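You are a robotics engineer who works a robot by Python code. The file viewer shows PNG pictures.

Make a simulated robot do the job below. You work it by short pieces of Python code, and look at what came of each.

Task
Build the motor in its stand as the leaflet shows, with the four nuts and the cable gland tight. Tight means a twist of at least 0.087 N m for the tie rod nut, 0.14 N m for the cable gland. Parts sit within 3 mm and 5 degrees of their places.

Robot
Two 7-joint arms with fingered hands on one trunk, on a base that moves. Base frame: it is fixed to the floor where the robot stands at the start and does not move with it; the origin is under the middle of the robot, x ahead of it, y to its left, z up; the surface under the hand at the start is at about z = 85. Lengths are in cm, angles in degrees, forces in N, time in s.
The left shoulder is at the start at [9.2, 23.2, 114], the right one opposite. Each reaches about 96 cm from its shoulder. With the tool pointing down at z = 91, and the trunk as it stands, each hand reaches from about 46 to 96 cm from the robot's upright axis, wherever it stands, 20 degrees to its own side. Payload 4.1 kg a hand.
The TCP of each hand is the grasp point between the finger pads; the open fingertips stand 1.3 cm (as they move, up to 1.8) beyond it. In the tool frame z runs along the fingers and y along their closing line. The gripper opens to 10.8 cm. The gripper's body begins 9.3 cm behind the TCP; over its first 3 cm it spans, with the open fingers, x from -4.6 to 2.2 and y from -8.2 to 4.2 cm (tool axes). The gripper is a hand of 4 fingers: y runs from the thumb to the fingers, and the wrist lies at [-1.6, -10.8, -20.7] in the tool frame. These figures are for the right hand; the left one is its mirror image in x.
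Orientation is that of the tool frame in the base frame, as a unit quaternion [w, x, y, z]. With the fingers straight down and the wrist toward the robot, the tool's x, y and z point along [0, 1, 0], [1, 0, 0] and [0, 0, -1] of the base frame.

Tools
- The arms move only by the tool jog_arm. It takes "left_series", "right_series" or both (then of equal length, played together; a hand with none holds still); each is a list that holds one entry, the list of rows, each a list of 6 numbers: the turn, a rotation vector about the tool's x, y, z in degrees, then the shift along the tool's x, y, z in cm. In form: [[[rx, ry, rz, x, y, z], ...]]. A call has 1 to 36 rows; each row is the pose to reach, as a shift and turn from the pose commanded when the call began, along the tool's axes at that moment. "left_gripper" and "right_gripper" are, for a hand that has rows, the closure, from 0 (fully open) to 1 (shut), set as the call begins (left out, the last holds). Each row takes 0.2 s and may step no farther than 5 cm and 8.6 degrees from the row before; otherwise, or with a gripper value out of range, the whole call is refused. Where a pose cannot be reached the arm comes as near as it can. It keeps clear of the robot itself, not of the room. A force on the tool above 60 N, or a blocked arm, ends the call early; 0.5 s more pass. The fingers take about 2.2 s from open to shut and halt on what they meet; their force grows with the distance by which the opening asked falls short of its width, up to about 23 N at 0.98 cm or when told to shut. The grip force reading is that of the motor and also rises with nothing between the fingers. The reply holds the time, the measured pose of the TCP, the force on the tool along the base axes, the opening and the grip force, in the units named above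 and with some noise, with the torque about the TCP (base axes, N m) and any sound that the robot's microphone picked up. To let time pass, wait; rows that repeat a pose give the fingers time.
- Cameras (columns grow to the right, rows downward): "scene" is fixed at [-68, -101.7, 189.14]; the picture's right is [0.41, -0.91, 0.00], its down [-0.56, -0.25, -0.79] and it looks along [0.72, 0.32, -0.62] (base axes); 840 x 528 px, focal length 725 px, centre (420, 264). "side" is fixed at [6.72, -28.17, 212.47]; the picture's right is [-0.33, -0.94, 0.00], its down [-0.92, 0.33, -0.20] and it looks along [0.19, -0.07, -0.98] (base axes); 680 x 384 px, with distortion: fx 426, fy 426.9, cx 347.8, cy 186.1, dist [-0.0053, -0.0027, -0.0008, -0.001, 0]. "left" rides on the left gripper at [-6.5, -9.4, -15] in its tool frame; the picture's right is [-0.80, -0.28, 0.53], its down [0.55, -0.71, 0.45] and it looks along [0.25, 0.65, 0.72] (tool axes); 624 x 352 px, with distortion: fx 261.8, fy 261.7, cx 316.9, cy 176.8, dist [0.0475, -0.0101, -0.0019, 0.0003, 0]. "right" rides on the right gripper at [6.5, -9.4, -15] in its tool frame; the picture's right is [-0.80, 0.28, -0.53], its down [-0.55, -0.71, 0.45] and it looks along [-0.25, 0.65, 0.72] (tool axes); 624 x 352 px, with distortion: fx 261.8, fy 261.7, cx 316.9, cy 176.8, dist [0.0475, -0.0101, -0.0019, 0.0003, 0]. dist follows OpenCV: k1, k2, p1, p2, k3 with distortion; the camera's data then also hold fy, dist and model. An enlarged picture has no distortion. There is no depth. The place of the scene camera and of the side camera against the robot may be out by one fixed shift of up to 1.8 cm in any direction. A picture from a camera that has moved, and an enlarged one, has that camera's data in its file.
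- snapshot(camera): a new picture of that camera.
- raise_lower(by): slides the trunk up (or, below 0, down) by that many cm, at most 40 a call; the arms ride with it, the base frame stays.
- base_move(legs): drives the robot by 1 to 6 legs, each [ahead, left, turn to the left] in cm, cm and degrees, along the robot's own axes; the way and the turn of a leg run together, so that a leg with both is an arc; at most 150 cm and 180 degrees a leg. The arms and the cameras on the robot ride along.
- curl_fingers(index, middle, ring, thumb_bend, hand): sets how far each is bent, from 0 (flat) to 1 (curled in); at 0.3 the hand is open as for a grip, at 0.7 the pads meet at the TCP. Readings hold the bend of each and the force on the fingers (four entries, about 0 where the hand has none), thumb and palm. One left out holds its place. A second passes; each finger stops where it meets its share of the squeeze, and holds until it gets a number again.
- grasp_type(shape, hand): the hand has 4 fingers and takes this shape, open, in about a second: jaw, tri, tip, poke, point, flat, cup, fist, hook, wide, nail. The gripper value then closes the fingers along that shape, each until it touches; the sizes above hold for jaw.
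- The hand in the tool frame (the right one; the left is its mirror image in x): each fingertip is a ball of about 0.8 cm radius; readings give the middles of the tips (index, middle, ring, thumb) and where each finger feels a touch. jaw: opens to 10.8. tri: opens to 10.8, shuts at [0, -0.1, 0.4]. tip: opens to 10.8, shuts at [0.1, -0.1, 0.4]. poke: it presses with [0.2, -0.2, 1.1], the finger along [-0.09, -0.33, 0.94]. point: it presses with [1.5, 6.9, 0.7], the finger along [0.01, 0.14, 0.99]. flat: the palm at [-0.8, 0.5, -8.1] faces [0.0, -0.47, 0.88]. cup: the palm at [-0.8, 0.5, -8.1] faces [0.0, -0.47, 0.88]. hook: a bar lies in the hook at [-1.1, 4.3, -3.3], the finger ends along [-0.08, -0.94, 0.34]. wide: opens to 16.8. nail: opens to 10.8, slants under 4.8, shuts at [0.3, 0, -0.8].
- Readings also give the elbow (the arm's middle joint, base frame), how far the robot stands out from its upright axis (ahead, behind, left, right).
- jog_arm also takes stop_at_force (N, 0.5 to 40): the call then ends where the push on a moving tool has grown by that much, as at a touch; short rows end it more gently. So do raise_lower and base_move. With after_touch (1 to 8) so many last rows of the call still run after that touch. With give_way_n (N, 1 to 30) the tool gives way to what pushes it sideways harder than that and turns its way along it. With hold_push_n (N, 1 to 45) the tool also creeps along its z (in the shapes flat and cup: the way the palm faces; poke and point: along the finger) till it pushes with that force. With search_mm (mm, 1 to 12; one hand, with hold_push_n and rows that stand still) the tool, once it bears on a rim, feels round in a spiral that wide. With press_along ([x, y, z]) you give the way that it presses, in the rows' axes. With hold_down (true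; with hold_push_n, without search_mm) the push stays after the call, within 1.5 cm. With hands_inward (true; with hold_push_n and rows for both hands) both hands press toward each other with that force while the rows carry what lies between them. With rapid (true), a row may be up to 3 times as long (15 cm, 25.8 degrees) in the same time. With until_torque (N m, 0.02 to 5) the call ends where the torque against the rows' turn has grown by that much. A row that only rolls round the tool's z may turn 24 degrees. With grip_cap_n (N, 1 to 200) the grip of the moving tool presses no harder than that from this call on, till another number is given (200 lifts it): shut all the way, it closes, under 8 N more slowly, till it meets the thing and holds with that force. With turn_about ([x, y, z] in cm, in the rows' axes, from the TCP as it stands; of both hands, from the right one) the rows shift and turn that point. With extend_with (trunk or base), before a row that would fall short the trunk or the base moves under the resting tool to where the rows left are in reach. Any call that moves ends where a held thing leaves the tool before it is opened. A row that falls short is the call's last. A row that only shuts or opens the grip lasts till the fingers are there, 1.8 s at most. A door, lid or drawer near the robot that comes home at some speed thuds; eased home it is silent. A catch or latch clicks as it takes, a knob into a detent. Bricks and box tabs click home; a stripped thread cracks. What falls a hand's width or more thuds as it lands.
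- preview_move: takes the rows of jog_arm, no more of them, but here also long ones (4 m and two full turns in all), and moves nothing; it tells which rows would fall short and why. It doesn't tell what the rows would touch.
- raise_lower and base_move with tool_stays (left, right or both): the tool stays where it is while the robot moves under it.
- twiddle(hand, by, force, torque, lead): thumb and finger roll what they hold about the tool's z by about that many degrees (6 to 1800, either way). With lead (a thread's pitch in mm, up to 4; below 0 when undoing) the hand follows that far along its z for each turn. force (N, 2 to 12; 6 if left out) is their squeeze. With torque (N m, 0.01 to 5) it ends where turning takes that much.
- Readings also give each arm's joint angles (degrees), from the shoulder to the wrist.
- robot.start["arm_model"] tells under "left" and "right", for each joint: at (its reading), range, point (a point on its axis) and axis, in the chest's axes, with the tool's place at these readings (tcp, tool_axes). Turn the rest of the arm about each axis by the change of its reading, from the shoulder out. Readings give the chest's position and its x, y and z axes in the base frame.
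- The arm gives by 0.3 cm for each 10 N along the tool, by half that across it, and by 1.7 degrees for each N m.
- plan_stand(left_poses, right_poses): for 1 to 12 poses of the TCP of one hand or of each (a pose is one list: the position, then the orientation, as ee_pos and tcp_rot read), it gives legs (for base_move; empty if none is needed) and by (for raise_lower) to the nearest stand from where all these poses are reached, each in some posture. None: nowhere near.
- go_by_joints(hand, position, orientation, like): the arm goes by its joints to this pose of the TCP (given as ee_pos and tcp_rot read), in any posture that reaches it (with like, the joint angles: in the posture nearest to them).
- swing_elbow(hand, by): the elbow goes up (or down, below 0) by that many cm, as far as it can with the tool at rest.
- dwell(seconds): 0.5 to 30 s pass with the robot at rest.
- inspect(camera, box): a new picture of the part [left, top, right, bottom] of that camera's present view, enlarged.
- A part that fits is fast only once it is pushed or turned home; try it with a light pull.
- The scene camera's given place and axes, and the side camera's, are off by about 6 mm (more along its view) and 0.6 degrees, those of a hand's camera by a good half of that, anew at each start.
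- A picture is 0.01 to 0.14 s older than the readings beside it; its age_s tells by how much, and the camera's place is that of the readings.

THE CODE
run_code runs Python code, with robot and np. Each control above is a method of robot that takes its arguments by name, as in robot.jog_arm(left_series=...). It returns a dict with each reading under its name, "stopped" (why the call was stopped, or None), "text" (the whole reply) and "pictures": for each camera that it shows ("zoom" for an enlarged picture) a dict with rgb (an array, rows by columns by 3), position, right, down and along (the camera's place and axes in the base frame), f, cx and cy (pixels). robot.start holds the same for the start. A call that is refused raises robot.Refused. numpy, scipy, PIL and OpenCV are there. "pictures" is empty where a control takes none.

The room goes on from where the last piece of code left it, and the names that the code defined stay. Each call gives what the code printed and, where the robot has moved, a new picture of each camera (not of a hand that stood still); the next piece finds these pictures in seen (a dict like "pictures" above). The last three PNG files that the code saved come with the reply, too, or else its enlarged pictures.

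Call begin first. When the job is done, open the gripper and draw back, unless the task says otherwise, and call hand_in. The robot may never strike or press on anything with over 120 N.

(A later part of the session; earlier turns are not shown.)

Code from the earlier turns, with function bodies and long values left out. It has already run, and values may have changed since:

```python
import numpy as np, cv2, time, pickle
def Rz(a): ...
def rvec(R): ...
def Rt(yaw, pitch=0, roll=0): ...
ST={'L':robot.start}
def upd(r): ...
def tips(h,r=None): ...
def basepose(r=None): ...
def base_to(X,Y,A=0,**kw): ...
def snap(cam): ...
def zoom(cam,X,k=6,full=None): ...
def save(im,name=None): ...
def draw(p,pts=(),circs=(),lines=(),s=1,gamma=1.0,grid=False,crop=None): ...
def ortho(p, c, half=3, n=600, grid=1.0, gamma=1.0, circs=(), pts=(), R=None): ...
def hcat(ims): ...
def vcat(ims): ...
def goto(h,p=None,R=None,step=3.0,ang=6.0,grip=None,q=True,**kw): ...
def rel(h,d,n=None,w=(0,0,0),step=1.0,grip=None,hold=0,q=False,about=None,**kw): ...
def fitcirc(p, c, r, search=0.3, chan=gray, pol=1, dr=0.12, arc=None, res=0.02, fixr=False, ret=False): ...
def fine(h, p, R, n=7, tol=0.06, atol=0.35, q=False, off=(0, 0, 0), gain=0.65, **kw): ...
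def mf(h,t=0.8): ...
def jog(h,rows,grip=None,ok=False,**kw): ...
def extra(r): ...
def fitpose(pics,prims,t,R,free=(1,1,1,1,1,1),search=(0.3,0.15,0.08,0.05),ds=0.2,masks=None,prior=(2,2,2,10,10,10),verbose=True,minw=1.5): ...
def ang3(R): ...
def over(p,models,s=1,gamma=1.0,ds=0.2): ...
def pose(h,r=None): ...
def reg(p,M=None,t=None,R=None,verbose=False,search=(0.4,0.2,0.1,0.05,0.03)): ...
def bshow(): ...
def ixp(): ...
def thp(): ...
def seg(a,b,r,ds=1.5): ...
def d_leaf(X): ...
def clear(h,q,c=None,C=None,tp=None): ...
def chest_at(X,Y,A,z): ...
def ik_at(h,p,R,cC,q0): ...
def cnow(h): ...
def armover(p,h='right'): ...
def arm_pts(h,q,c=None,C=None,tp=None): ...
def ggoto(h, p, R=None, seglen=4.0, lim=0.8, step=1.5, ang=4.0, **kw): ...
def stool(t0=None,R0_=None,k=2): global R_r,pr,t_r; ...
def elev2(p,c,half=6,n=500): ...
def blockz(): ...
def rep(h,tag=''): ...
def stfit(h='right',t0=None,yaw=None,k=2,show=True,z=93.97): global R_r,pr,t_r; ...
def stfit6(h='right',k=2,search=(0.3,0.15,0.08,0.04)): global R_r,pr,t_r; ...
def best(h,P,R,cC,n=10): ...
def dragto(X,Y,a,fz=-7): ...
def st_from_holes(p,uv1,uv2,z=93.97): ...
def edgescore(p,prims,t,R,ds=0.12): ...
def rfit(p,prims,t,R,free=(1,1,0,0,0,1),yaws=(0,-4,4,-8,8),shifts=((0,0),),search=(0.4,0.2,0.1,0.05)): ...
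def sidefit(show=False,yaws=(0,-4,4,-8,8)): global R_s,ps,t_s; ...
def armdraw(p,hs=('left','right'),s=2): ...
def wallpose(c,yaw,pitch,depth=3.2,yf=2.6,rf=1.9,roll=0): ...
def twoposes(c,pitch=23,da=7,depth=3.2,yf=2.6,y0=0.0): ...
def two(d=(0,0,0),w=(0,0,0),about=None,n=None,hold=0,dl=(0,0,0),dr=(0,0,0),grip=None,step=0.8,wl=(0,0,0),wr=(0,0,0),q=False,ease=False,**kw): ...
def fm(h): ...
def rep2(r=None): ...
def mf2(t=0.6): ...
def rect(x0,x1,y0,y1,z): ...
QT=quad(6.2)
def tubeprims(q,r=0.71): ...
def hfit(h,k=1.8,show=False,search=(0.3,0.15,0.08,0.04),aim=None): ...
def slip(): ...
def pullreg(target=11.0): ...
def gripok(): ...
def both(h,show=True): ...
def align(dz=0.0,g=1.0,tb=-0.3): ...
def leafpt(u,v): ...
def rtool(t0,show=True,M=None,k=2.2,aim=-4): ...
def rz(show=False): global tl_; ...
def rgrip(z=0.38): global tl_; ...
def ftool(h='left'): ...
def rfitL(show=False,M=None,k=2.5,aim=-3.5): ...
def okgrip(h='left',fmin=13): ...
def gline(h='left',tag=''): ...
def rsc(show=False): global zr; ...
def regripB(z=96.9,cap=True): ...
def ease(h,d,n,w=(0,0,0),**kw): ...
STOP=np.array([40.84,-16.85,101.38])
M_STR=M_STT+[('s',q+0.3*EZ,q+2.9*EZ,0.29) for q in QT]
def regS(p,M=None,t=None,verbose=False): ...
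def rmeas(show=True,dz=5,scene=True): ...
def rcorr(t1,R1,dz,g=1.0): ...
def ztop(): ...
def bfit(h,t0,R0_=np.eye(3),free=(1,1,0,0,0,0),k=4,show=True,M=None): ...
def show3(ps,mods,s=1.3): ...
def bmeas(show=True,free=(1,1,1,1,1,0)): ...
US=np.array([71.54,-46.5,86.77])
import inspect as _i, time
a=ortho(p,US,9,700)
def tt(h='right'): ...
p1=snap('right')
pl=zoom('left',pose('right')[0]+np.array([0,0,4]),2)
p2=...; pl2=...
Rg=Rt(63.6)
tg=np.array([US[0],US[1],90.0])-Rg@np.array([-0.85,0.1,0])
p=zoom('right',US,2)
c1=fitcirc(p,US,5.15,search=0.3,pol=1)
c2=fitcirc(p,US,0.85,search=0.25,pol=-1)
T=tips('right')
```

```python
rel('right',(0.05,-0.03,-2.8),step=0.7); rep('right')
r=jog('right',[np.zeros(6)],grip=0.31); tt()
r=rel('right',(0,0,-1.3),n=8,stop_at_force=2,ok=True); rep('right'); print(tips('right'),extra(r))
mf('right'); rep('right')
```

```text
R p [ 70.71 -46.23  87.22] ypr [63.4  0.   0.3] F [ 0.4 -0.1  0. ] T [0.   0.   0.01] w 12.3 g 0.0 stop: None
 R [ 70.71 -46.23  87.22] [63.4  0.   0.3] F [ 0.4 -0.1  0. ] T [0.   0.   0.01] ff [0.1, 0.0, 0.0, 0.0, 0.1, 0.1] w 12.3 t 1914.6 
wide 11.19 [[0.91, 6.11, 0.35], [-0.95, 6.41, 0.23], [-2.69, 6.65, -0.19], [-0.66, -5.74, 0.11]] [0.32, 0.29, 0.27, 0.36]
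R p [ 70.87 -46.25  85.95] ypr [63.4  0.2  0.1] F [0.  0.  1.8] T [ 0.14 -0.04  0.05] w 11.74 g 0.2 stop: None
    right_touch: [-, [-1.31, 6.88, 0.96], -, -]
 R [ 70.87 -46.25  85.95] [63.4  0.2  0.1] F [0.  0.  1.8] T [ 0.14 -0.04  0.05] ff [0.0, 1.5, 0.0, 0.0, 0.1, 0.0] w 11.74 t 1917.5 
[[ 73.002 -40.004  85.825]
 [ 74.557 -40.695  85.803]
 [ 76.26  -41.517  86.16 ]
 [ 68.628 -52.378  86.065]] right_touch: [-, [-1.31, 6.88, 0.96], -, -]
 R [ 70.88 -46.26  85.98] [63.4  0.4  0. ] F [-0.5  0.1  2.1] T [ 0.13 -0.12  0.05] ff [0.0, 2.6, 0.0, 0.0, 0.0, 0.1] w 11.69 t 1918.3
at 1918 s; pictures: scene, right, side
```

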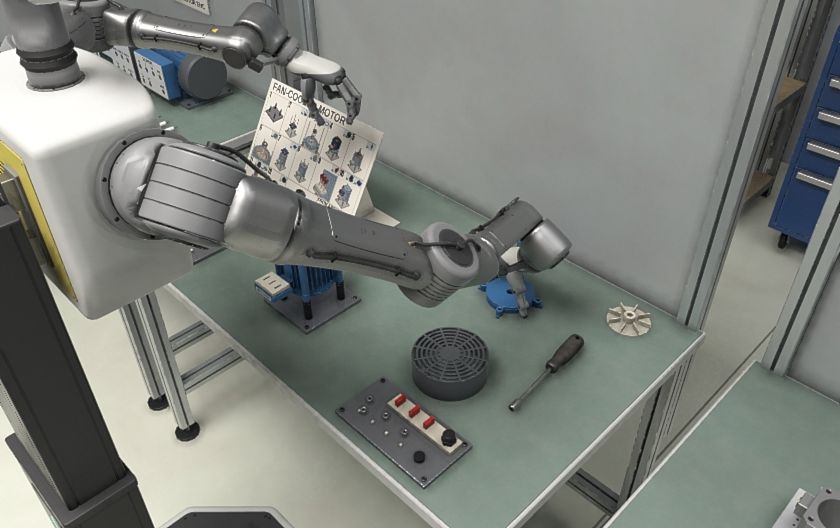

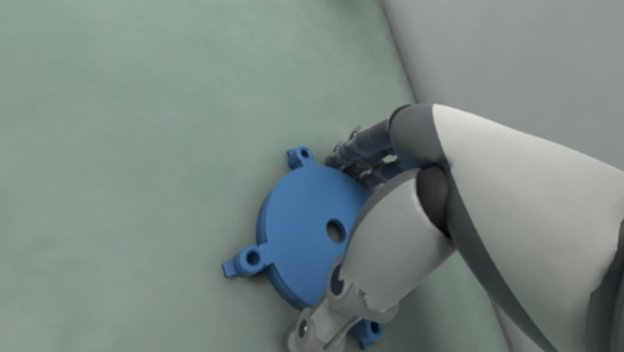

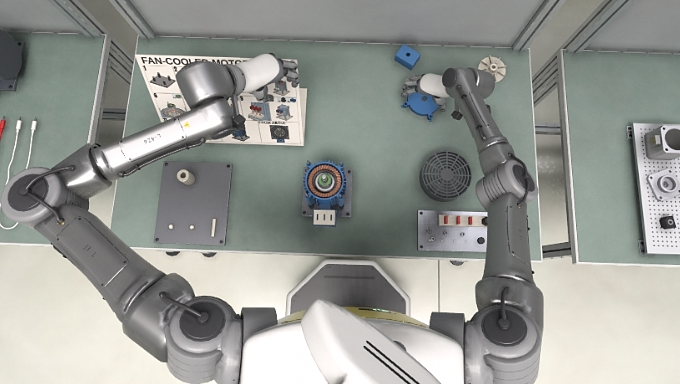

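```python
rel('right',(-0.08,0.0,0.35),n=2,hold=1); rep('right')
r=jog('right',[np.zeros(6)]*6,grip=1.0,grip_cap_n=5,ok=True); gline('right'); print(extra(r)); rep('right')
r=jog('right',[np.zeros(6)]*6,grip=1.0,grip_cap_n=12,ok=True); gline('right'); print(extra(r)); rep('right'); tt()
```

```text
R p [ 70.76 -46.23  86.31] ypr [63.6 -0.2  0.3] F [-0.6 -0.4 -1.1] T [-0.02 -0.01  0.01] w 11.69 g 0.0 stop: None
 R [ 70.76 -46.23  86.31] [63.6 -0.2  0.3] F [-0.6 -0.4 -1.1] T [-0.02 -0.01  0.01] ff [0.1, 0.0, 0.1, 0.0, 0.1, 0.0] w 11.69 t 1919.3 
 Ftool [ 0.6  0.3 -0.2] [2.5, 1.8, 1.0, 0.0, 5.1, 0.0] [[0.85, 5.51, 0.52], [-0.99, 5.88, 0.33], [-0.71, -5.85, 0.3]] g 4.9 
right_touch: [[0.69, 4.96, 0.33], [-1.01, 5.27, 0.4], [-2.56, 5.0, 0.17], [-0.81, -5.03, -0.4]]
 R [ 70.76 -46.19  86.36] [63.5 -0.3  0.2] F [0.2 1.4 0.4] T [-0.09  0.04 -0.01] ff [2.5, 1.8, 1.0, 0.0, 5.1, 0.0] w 10.41 t 1921.6 
 Ftool [ 1.3  0.2 -1.4] [5.5, 3.9, 2.0, 0.0, 10.3, 0.0] [[0.92, 5.53, 0.4], [-0.99, 5.88, 0.33], [-0.64, -5.51, 0.26]] g 11.6 
right_touch: [[0.67, 5.02, 0.3], [-1.07, 5.39, 0.39], [-2.61, 5.01, 0.2], [-0.77, -4.99, -0.09]]
 R [ 70.75 -46.21  86.32] [63.4  0.1  0.2] F [-0.6  1.4  1. ] T [ 0.14 -0.04 -0.01] ff [5.5, 3.9, 2.0, 0.0, 10.3, 0.0] w 10.15 t 1923.3 
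wide 10.15 [[0.92, 5.53, 0.4], [-0.99, 5.88, 0.33], [-2.79, 5.6, -0.04], [-0.64, -5.51, 0.26]] [0.34, 0.32, 0.35, 0.33]
at 1923 s; pictures: scene, right, side
```

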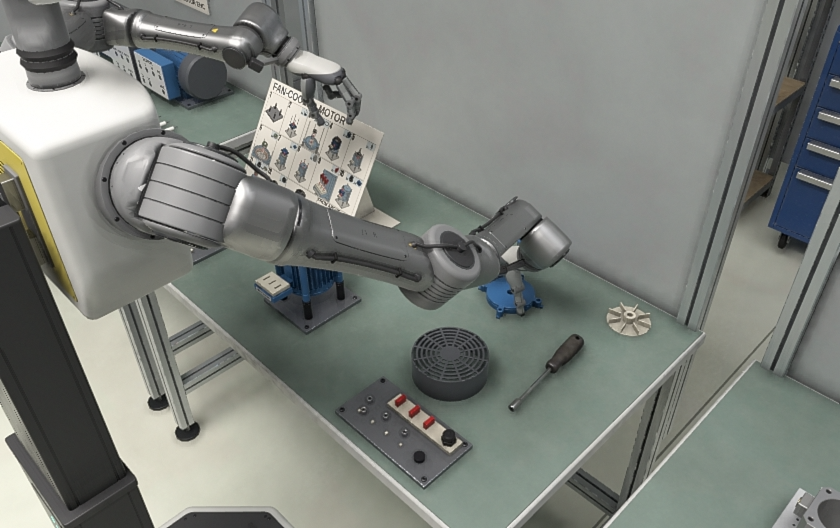

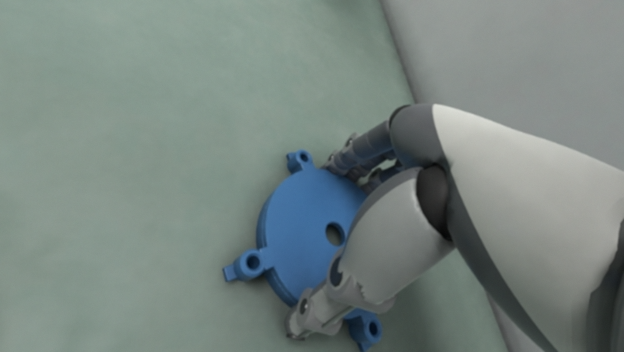

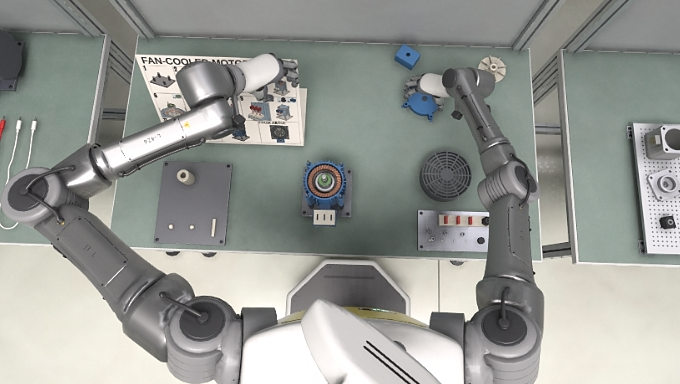

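```python
def touch(h='right'):
    return ST['L'].get(h+'_touch')
pa=zoom('right',US,2)
r=jog('right',[np.zeros(6)]*5,grip=1.0,grip_cap_n=18,ok=True); gline('right'); print(extra(r))
r=rel('right',(0,0,0.7),n=5,hold=3,ok=True); gline('right'); print(extra(r))
pb=zoom('right',US+[0,0,0.7],2)
for i in range(2):
    mf('right',1.5); gline('right'); print(touch())
pc=zoom('right',US+[0,0,0.7],2)
U=US+[0,0,0.7]
save(vcat([hcat([draw(pa,circs=[(US,5.15),(US,.85)],s=1.3),draw(pb,circs=[(U,5.15),(U,.85)],s=1.3)]),draw(pc,circs=[(U,5.15),(U,.85)],s=1.3)]))
```

```text
Ftool [ 0.9  0.7 -2. ] [8.4, 5.5, 3.1, 0.0, 16.3, 0.0] [[0.92, 5.53, 0.4], [-0.9, 5.8, 0.45], [-0.64, -5.51, 0.26]] g 17.9 
right_touch: [[0.73, 5.01, 0.3], [-0.85, 5.2, 0.38], [-2.63, 4.94, 0.22], [-0.87, -4.93, -0.09]]
R p [ 70.78 -46.21  86.82] ypr [63.5 -0.   0.4] F [-0.5  0.  -1.9] T [ 0.01 -0.03 -0.01] w 10.17 g 18.2 stop: None
    right_touch: [[0.7, 5.06, 0.46], [-0.92, 5.29, 0.49], [-2.6, 5.02, 0.43], [-0.67, -5.0, 0.19]]
 Ftool [-0.2  0.1  2.1] [8.1, 5.8, 2.1, 0.1, 15.1, 0.1] [[0.92, 5.53, 0.4], [-0.85, 5.74, 0.45], [-0.64, -5.51, 0.26]] g 18.2 
right_touch: [[0.7, 5.06, 0.46], [-0.92, 5.29, 0.49], [-2.6, 5.02, 0.43], [-0.67, -5.0, 0.19]]
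 Ftool [-0.2  0.1  1.6] [8.1, 5.8, 2.5, 0.1, 15.0, 0.1] [[0.9, 5.42, 0.54], [-1.02, 5.76, 0.39], [-0.64, -5.51, 0.26]] g 18.1 
[[0.73, 5.04, 0.43], [-0.95, 5.26, 0.35], [-2.6, 5.01, 0.4], [-0.66, -4.95, 0.1]]
 Ftool [ 0.4 -0.1  1.8] [8.3, 5.3, 2.4, 0.1, 14.9, 0.1] [[0.9, 5.42, 0.54], [-0.97, 5.8, 0.5], [-0.64, -5.51, 0.26]] g 18.0 
[[0.71, 4.98, 0.4], [-1.01, 5.26, 0.51], [-2.57, 5.06, 0.41], [-0.69, -4.94, 0.05]]
at 1930 s; pictures: scene, right, side, v0207_x.png
```

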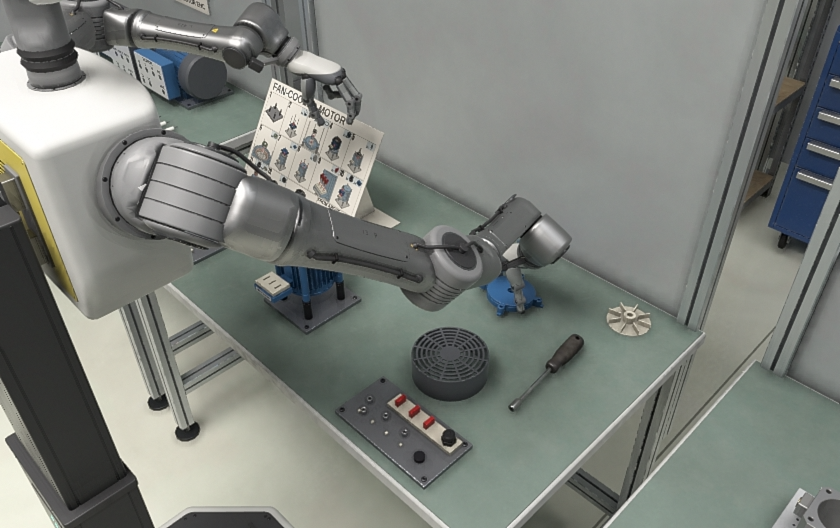

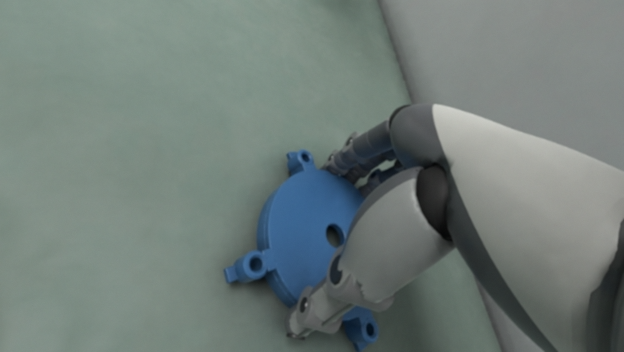

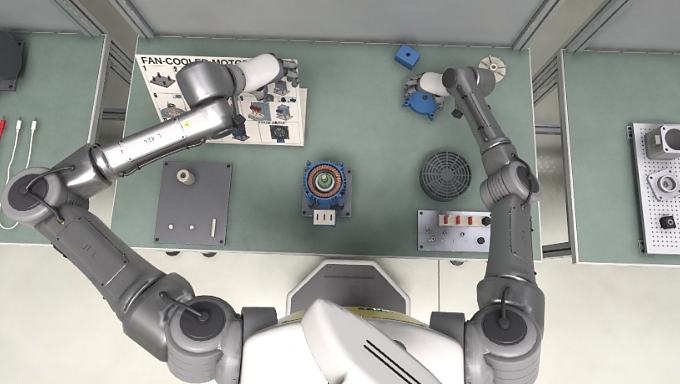

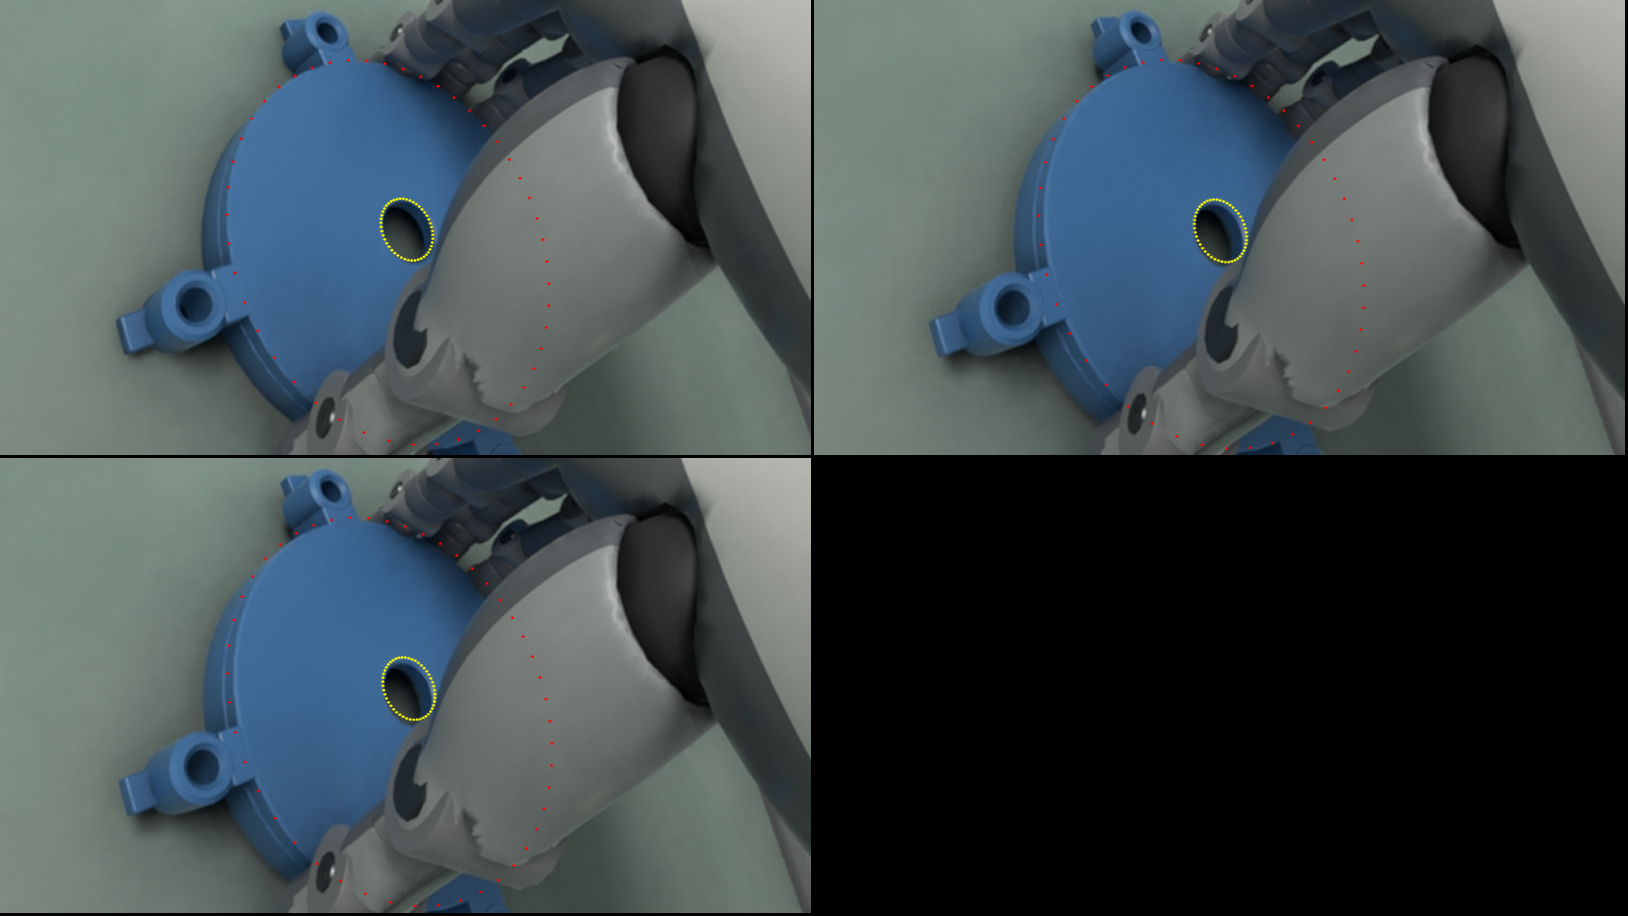

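```python
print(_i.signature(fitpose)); print(fitpose.__doc__); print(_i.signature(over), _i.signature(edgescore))
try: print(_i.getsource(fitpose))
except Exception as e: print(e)
print(M_STR[:4] if isinstance(M_STR,list) else M_STR)
EAR=[6.2*np.array([np.cos(a),np.sin(a),0]) for a in np.radians([45,135,225,315])]
M_US=[('c',np.zeros(3),5.15),('c',np.zeros(3),0.85)]+[('c',e,0.72) for e in EAR]+[('c',e,0.42) for e in EAR]
pd=zoom('right',U,2)
for q in (pa,pb,pc,pd):
    o=fitpose([q],M_US,US+[0,0,0 if q is pa else 0.6],Rz(-26.4))
    print(o)
```

```text
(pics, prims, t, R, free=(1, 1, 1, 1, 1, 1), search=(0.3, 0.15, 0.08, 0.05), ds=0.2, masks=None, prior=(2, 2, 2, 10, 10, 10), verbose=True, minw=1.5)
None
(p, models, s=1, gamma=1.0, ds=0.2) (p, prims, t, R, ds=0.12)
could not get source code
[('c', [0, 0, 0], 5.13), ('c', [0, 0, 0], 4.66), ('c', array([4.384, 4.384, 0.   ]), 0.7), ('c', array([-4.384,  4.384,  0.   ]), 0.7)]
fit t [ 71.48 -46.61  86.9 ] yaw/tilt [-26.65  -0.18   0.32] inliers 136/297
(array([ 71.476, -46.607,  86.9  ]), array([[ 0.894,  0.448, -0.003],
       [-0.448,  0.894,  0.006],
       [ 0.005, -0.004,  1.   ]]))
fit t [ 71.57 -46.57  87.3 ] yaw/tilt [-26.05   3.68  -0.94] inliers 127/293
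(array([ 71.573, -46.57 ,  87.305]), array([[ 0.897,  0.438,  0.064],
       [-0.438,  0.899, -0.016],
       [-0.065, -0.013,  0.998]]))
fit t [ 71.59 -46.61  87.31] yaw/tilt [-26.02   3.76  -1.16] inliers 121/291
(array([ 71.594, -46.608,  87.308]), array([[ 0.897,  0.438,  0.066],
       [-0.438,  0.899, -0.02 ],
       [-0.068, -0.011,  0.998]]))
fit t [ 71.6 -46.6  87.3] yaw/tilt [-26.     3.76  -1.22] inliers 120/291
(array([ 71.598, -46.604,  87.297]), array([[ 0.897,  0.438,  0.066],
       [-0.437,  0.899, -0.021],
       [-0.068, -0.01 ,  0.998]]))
at 1930 s; pictures: 4049_zoom.png
```

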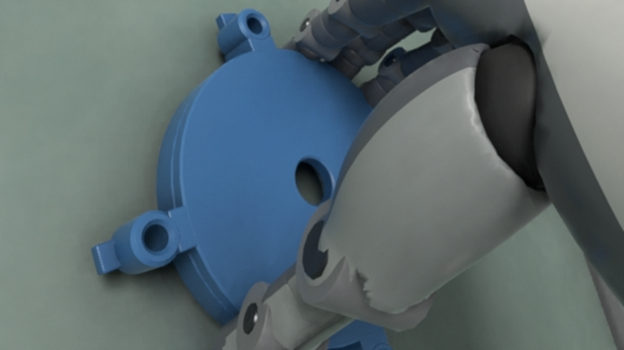

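```python
def usfit(t0,R0,q=None):
    p=zoom('right',t0,2) if q is None else q
    t,R=fitpose([p],M_US,t0,R0,verbose=False); P,Rh=pose('right')
    n=Rh.T@R[:,2]
    print('t',np.round(t,2),'ang',np.round(ang3(R),2),'in tool',np.round(Rh.T@(t-P),2),'n',np.round(np.degrees(n[:2]),2),'clock',ST['L']['clock'])
    return p,t,R
p,tU,RU=usfit(np.array([71.6,-46.6,87.3]),Rz(-26.))
r=ease('right',(0,0,1.0),5,ok=True); gline('right'); print(extra(r))
p,tU,RU=usfit(tU+[0,0,1],RU)
for i in range(3):
    mf('right',3); gline('right'); print(touch()); p,tU,RU=usfit(tU,RU)
save(over(p,[(M_US,tU,RU)],s=1.6))
```

```text
t [ 71.59 -46.61  87.31] ang [-26.05   3.7   -1.12] in tool [-0.91  0.01 -0.49] n [-3.59  0.56] clock 1929.9
 Ftool [ 0.4 -0.1  1.8] [8.0, 5.6, 1.8, 0.0, 14.9, 0.1] [[0.9, 5.42, 0.54], [-0.88, 5.83, 0.47], [-0.64, -5.51, 0.26]] g 17.9 
right_touch: [[0.75, 5.0, 0.47], [-1.0, 5.27, 0.51], [-2.52, 4.95, 0.28], [-0.68, -5.05, 0.21]]
t [ 71.47 -46.7   88.44] ang [-26.29   7.3   -2.44] in tool [-0.93 -0.   -0.41] n [-7.29  0.93] clock 1931.4
 Ftool [-0.  -0.1  2.4] [7.6, 5.4, 1.9, 0.1, 14.4, 0.1] [[0.9, 5.42, 0.54], [-0.99, 5.85, 0.53], [-0.64, -5.51, 0.26]] g 17.8 
[[0.78, 4.95, 0.44], [-0.98, 5.26, 0.56], [-2.66, 4.84, 0.25], [-0.68, -5.15, 0.14]]
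t [ 71.5  -46.72  88.42] ang [-26.53   7.12  -2.25] in tool [-0.95 -0.01 -0.41] n [-7.05  1.02] clock 1934.4
 Ftool [-0.   0.   2.5] [7.5, 5.2, 2.0, 0.0, 14.4, 0.0] [[0.9, 5.42, 0.54], [-0.99, 5.85, 0.53], [-0.64, -5.51, 0.26]] g 17.3 
[[0.65, 4.91, 0.43], [-1.05, 5.29, 0.5], [-2.65, 4.77, 0.28], [-0.72, -5.13, 0.25]]
t [ 71.49 -46.72  88.42] ang [-26.49   7.35  -2.27] in tool [-0.95 -0.02 -0.4 ] n [-7.26  1.11] clock 1937.4
 Ftool [-0.   0.2  2.5] [7.7, 5.6, 2.2, 0.0, 14.6, 0.0] [[0.9, 5.42, 0.54], [-0.91, 5.78, 0.52], [-0.64, -5.51, 0.26]] g 18.1 
[[0.66, 4.91, 0.45], [-1.02, 5.29, 0.46], [-2.6, 4.83, 0.14], [-0.7, -5.08, 0.19]]
t [ 71.48 -46.72  88.42] ang [-26.34   7.42  -2.33] in tool [-0.94 -0.03 -0.4 ] n [-7.35  1.09] clock 1940.4
at 1940 s; pictures: scene, right, side, v0208_x.png
```

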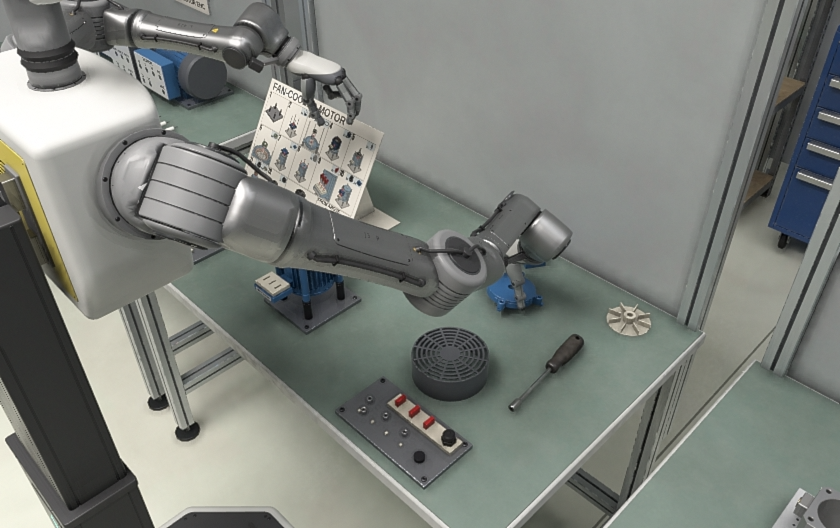

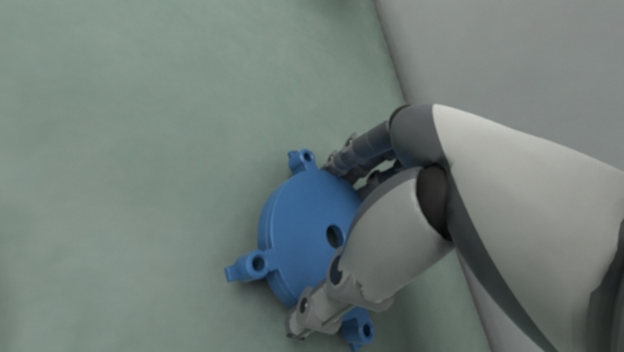

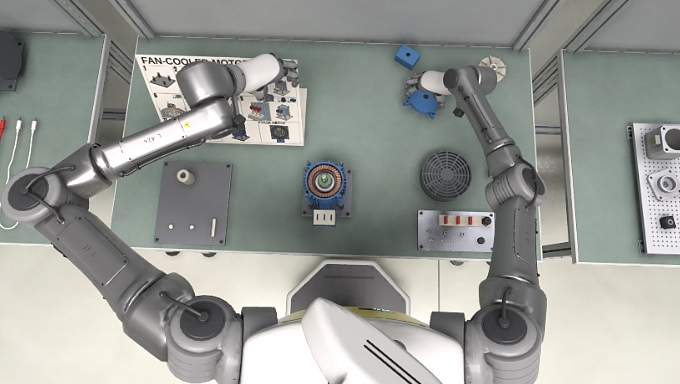

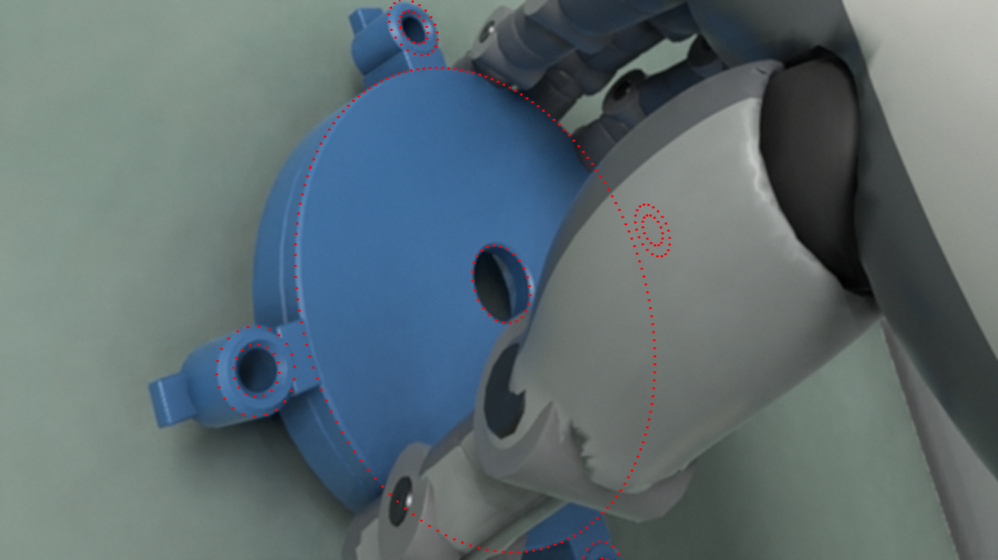

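```python
def level(t,R,yaw=None,n=6):
    # turn the hand about the held part's centre so that the part gets orientation Rz(yaw)
    P,Rh=pose('right'); y=ang3(R)[0] if yaw is None else yaw
    w=rvec(Rz(y)@R.T)
    return w
print(rvec(Rz(10)))
w=level(tU,RU); print(w)
r=ease('right',(0,0,0.3),8,w=w,ok=True); gline('right'); rep('right')
p,tU,RU=usfit(tU+[0,0,.3],Rz(-26.3))
for i in range(2):
    mf('right',3); gline('right'); print(touch()); p,tU,RU=usfit(tU,RU)
save(over(p,[(M_US,tU,RU)],s=1.6))
```

```text
[ 0.  0. 10.]
[-2.34  -7.421 -0.08 ]
 Ftool [0.3 0.2 2.5] [7.6, 5.5, 1.6, 0.1, 14.2, 0.0] [[0.9, 5.42, 0.54], [-0.91, 5.78, 0.52], [-0.64, -5.51, 0.26]] g 18.2 
 R [ 70.66 -46.21  88.27] [63.8  1.2 -7.3] F [ 0.3  0.2 -2.4] T [-0.01  0.05  0.01] ff [7.6, 5.5, 1.6, 0.1, 14.2, 0.0] w 10.16 t 1942.5 
t [ 71.46 -46.63  88.79] ang [-26.02   0.44  -0.29] in tool [-0.96 -0.02 -0.4 ] n [-7.74  1.1 ] clock 1942.5
 Ftool [ 0.4 -0.   2.4] [7.1, 5.6, 1.6, 0.1, 14.3, 0.0] [[0.9, 5.42, 0.54], [-0.91, 5.78, 0.52], [-0.64, -5.51, 0.26]] g 17.9 
[[0.71, 4.87, 0.42], [-1.01, 5.38, 0.54], [-2.51, 4.73, 0.21], [-0.72, -5.16, 0.3]]
t [ 71.46 -46.61  88.79] ang [-26.06   0.34  -0.04] in tool [-0.95 -0.01 -0.4 ] n [-7.55  1.28] clock 1945.5
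 Ftool [ 0.4 -0.1  2.6] [7.2, 5.7, 1.6, 0.1, 14.2, 0.0] [[0.9, 5.42, 0.54], [-0.91, 5.78, 0.52], [-0.64, -5.51, 0.26]] g 18.3 
[[0.68, 4.92, 0.4], [-1.04, 5.35, 0.5], [-2.5, 4.75, 0.21], [-0.67, -5.11, 0.32]]
t [ 71.46 -46.61  88.8 ] ang [-26.05   0.35  -0.03] in tool [-0.95 -0.01 -0.4 ] n [-7.55  1.3 ] clock 1948.5
at 1948 s; pictures: scene, right, side, v0209_x.png
```

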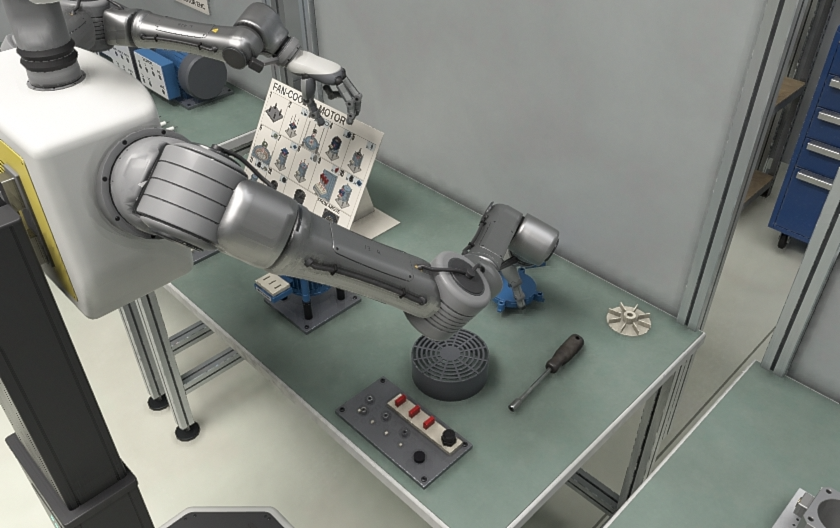

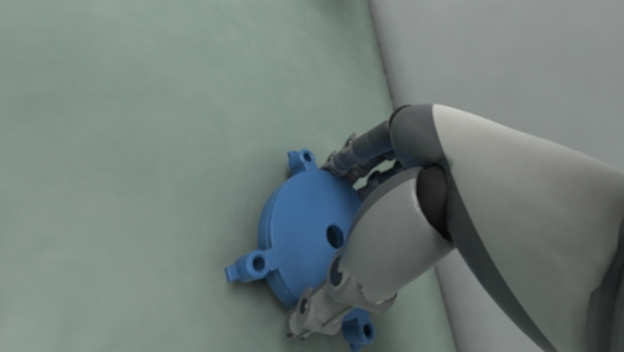

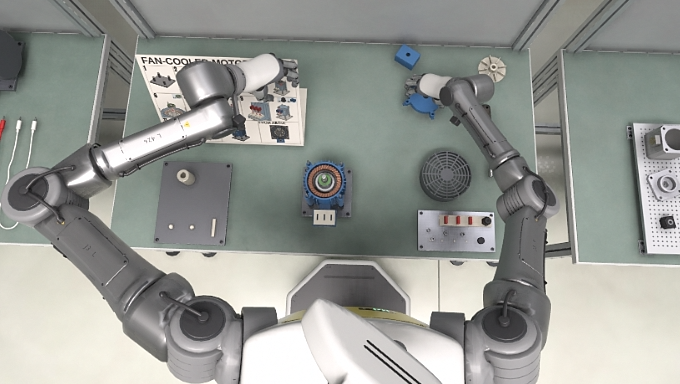

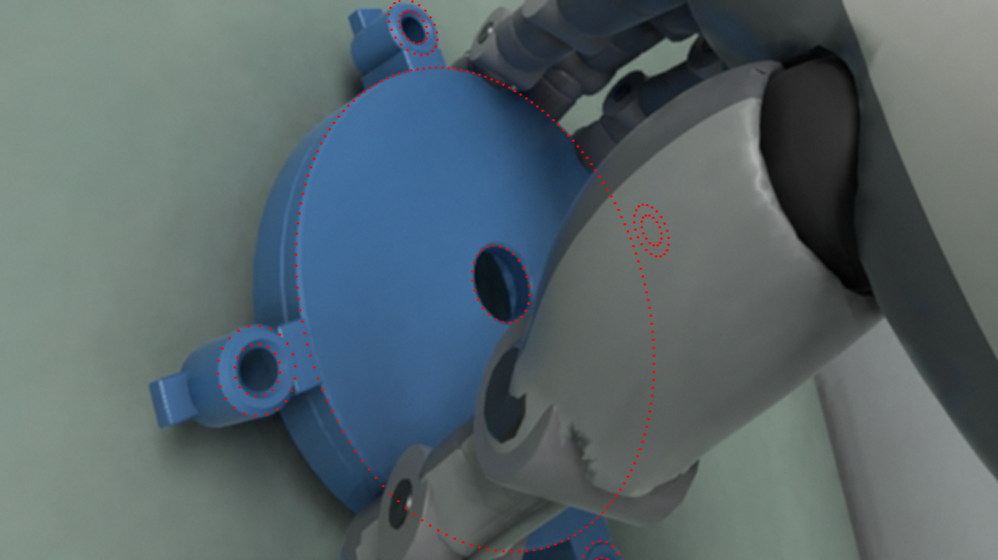

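```python
P,Rh=pose('right'); OFFU=Rh.T@(tU-P); RUH=Rh.T@RU
r=ease('right',(0,0,23.5),24,ok=True); gline('right'); rep('right')
P,Rh=pose('right'); p,tU,RU=usfit(P+Rh@OFFU,Rh@RUH)
print(ST['L']['right_joint angles'],ST['L']['right_elbow'])
assert abs((Rh.T@(tU-P))[2]-OFFU[2])<0.15
r=base_to(-24.4,-6.0,0); print(basepose()); rep('right'); rep('left')
P,Rh=pose('right'); p,tU,RU=usfit(P+Rh@OFFU,Rh@RUH)
print(ST['L']['right_joint angles'],ST['L']['right_elbow'])
```

```text
Ftool [ 0.4 -0.1  2.6] [7.0, 5.7, 1.3, 0.1, 13.8, 0.1] [[0.9, 5.42, 0.54], [-0.91, 5.78, 0.52], [-0.64, -5.51, 0.26]] g 18.3 
 R [ 70.6  -46.2  111.76] [63.8  1.1 -7.1] F [-0.5  0.  -2.4] T [-0.01  0.02 -0.02] ff [7.0, 5.7, 1.3, 0.1, 13.8, 0.1] w 10.08 t 1953.9 
t [ 71.35 -46.63 112.27] ang [-25.94   1.12  -0.48] in tool [-0.92 -0.06 -0.4 ] n [-8.33  1.18] clock 1953.9
[50.9, 47.0, -41.1, 89.8, 76.0, -63.1, -25.4] [5.74, -77.92, 128.4]
base [-24.32  -5.64   0.2 ] None right_touch: [[0.76, 4.84, 0.39], [-0.92, 5.36, 0.44], [-2.49, 4.71, 0.11], [-0.65, -5.09, 0.29]]
[-24.324  -5.642   0.2  ]
 R [ 49.74 -27.15 111.85] [63.5  1.1 -7.6] F [-0.2 -0.1 -2.2] T [ 0.02  0.02 -0.01] ff [7.0, 5.6, 2.1, 0.0, 14.2, 0.0] w 10.13 t 1956.5 
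 L [ 38.35  12.36 118.23] [-50.1  10.1  -0.3] F [-0.3 -0.2 -0.3] T [ 0.01  0.01 -0.01] ff [0.0, 0.0, 0.0, 0.0, 0.1, 0.1] w 4.66 t 1956.5 
t [ 50.57 -27.61 112.33] ang [-26.4    0.64  -0.6 ] in tool [-1.   -0.04 -0.36] n [-8.36  0.82] clock 1956.5
[50.9, 47.1, -41.2, 89.9, 75.8, -63.0, -25.4] [-6.9, -52.91, 128.54]
at 1957 s; pictures: scene, right, left, side, 4077_zoom.png, 4080_zoom.png
```

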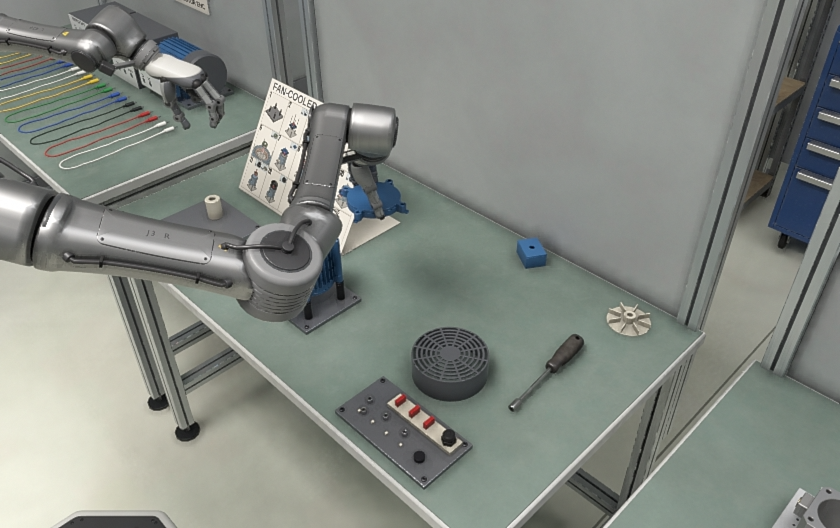

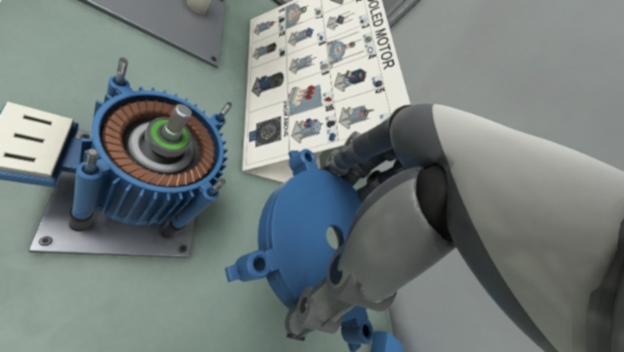

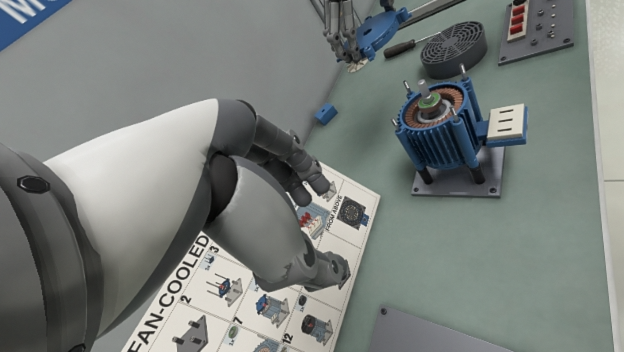

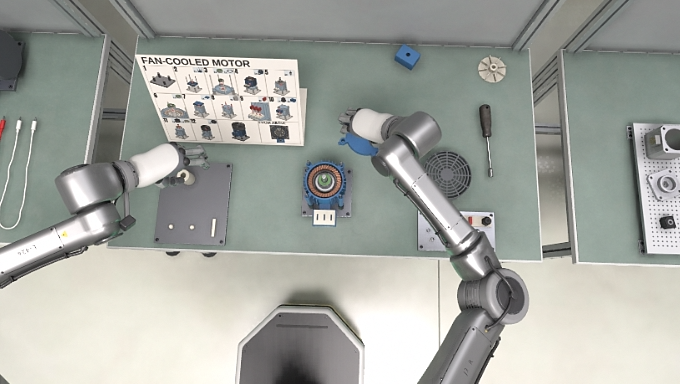

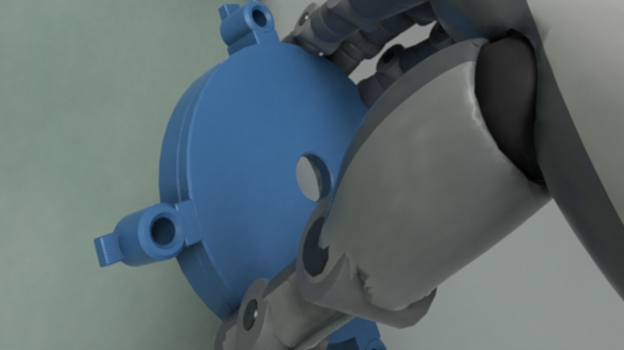

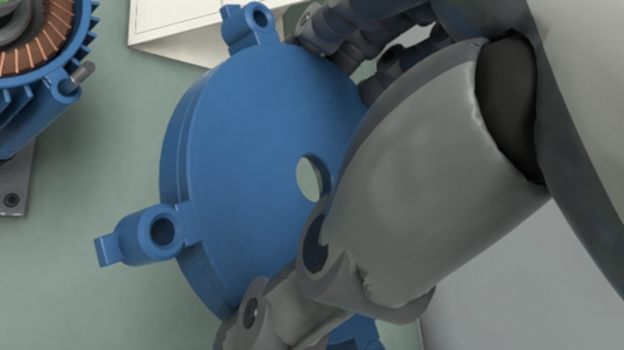

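```python
P,Rh=pose('right'); OFFU=Rh.T@(tU-P); RUH=Rh.T@RU
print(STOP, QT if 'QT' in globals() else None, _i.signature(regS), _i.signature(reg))
def us_to(t,yaw,n=10,**kw):
    P,Rh=pose('right'); Rn=Rz(yaw)@RUH.T; Pn=np.array(t)-Rn@OFFU
    return ease('right',Pn-P,n,w=rvec(Rn@Rh.T),ok=True,**kw)
r=us_to([STOP[0],STOP[1],111.0],-0.3,16); rep('right')
r=us_to([STOP[0],STOP[1],109.0],-0.3,5); rep('right')
print(ST['L']['right_joint angles'],ST['L']['right_elbow'])
goto('left',np.array([37,10,109.]),Rt(-55,10),step=2)
P,Rh=pose('right'); p,tU,RU=usfit(P+Rh@OFFU,Rh@RUH)
pr=zoom('right',STOP+[0,0,4],1.6); pl=zoom('left',STOP+[0,0,4],2.5); ps=zoom('scene',STOP+[0,0,4],6)
show3([pr,pl,ps],[(M_US,tU,RU),(M_STR,STOP,Rz(-0.3))])
```

```text
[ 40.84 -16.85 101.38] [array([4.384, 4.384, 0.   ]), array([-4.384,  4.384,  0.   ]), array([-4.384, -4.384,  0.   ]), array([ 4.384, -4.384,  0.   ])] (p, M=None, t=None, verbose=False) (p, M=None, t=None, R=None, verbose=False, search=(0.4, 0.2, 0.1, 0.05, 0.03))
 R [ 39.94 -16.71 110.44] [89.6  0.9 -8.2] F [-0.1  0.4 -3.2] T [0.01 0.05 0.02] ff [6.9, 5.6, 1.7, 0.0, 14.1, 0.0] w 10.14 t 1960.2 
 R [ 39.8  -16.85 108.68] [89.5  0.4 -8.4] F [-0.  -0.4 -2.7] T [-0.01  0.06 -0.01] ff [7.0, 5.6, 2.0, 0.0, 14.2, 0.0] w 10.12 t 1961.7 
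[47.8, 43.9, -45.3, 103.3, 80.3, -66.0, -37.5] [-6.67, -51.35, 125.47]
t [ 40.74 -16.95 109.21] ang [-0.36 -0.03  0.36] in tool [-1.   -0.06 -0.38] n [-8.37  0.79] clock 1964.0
at 1964 s; pictures: scene, right, left, side, v0210_x.png
```

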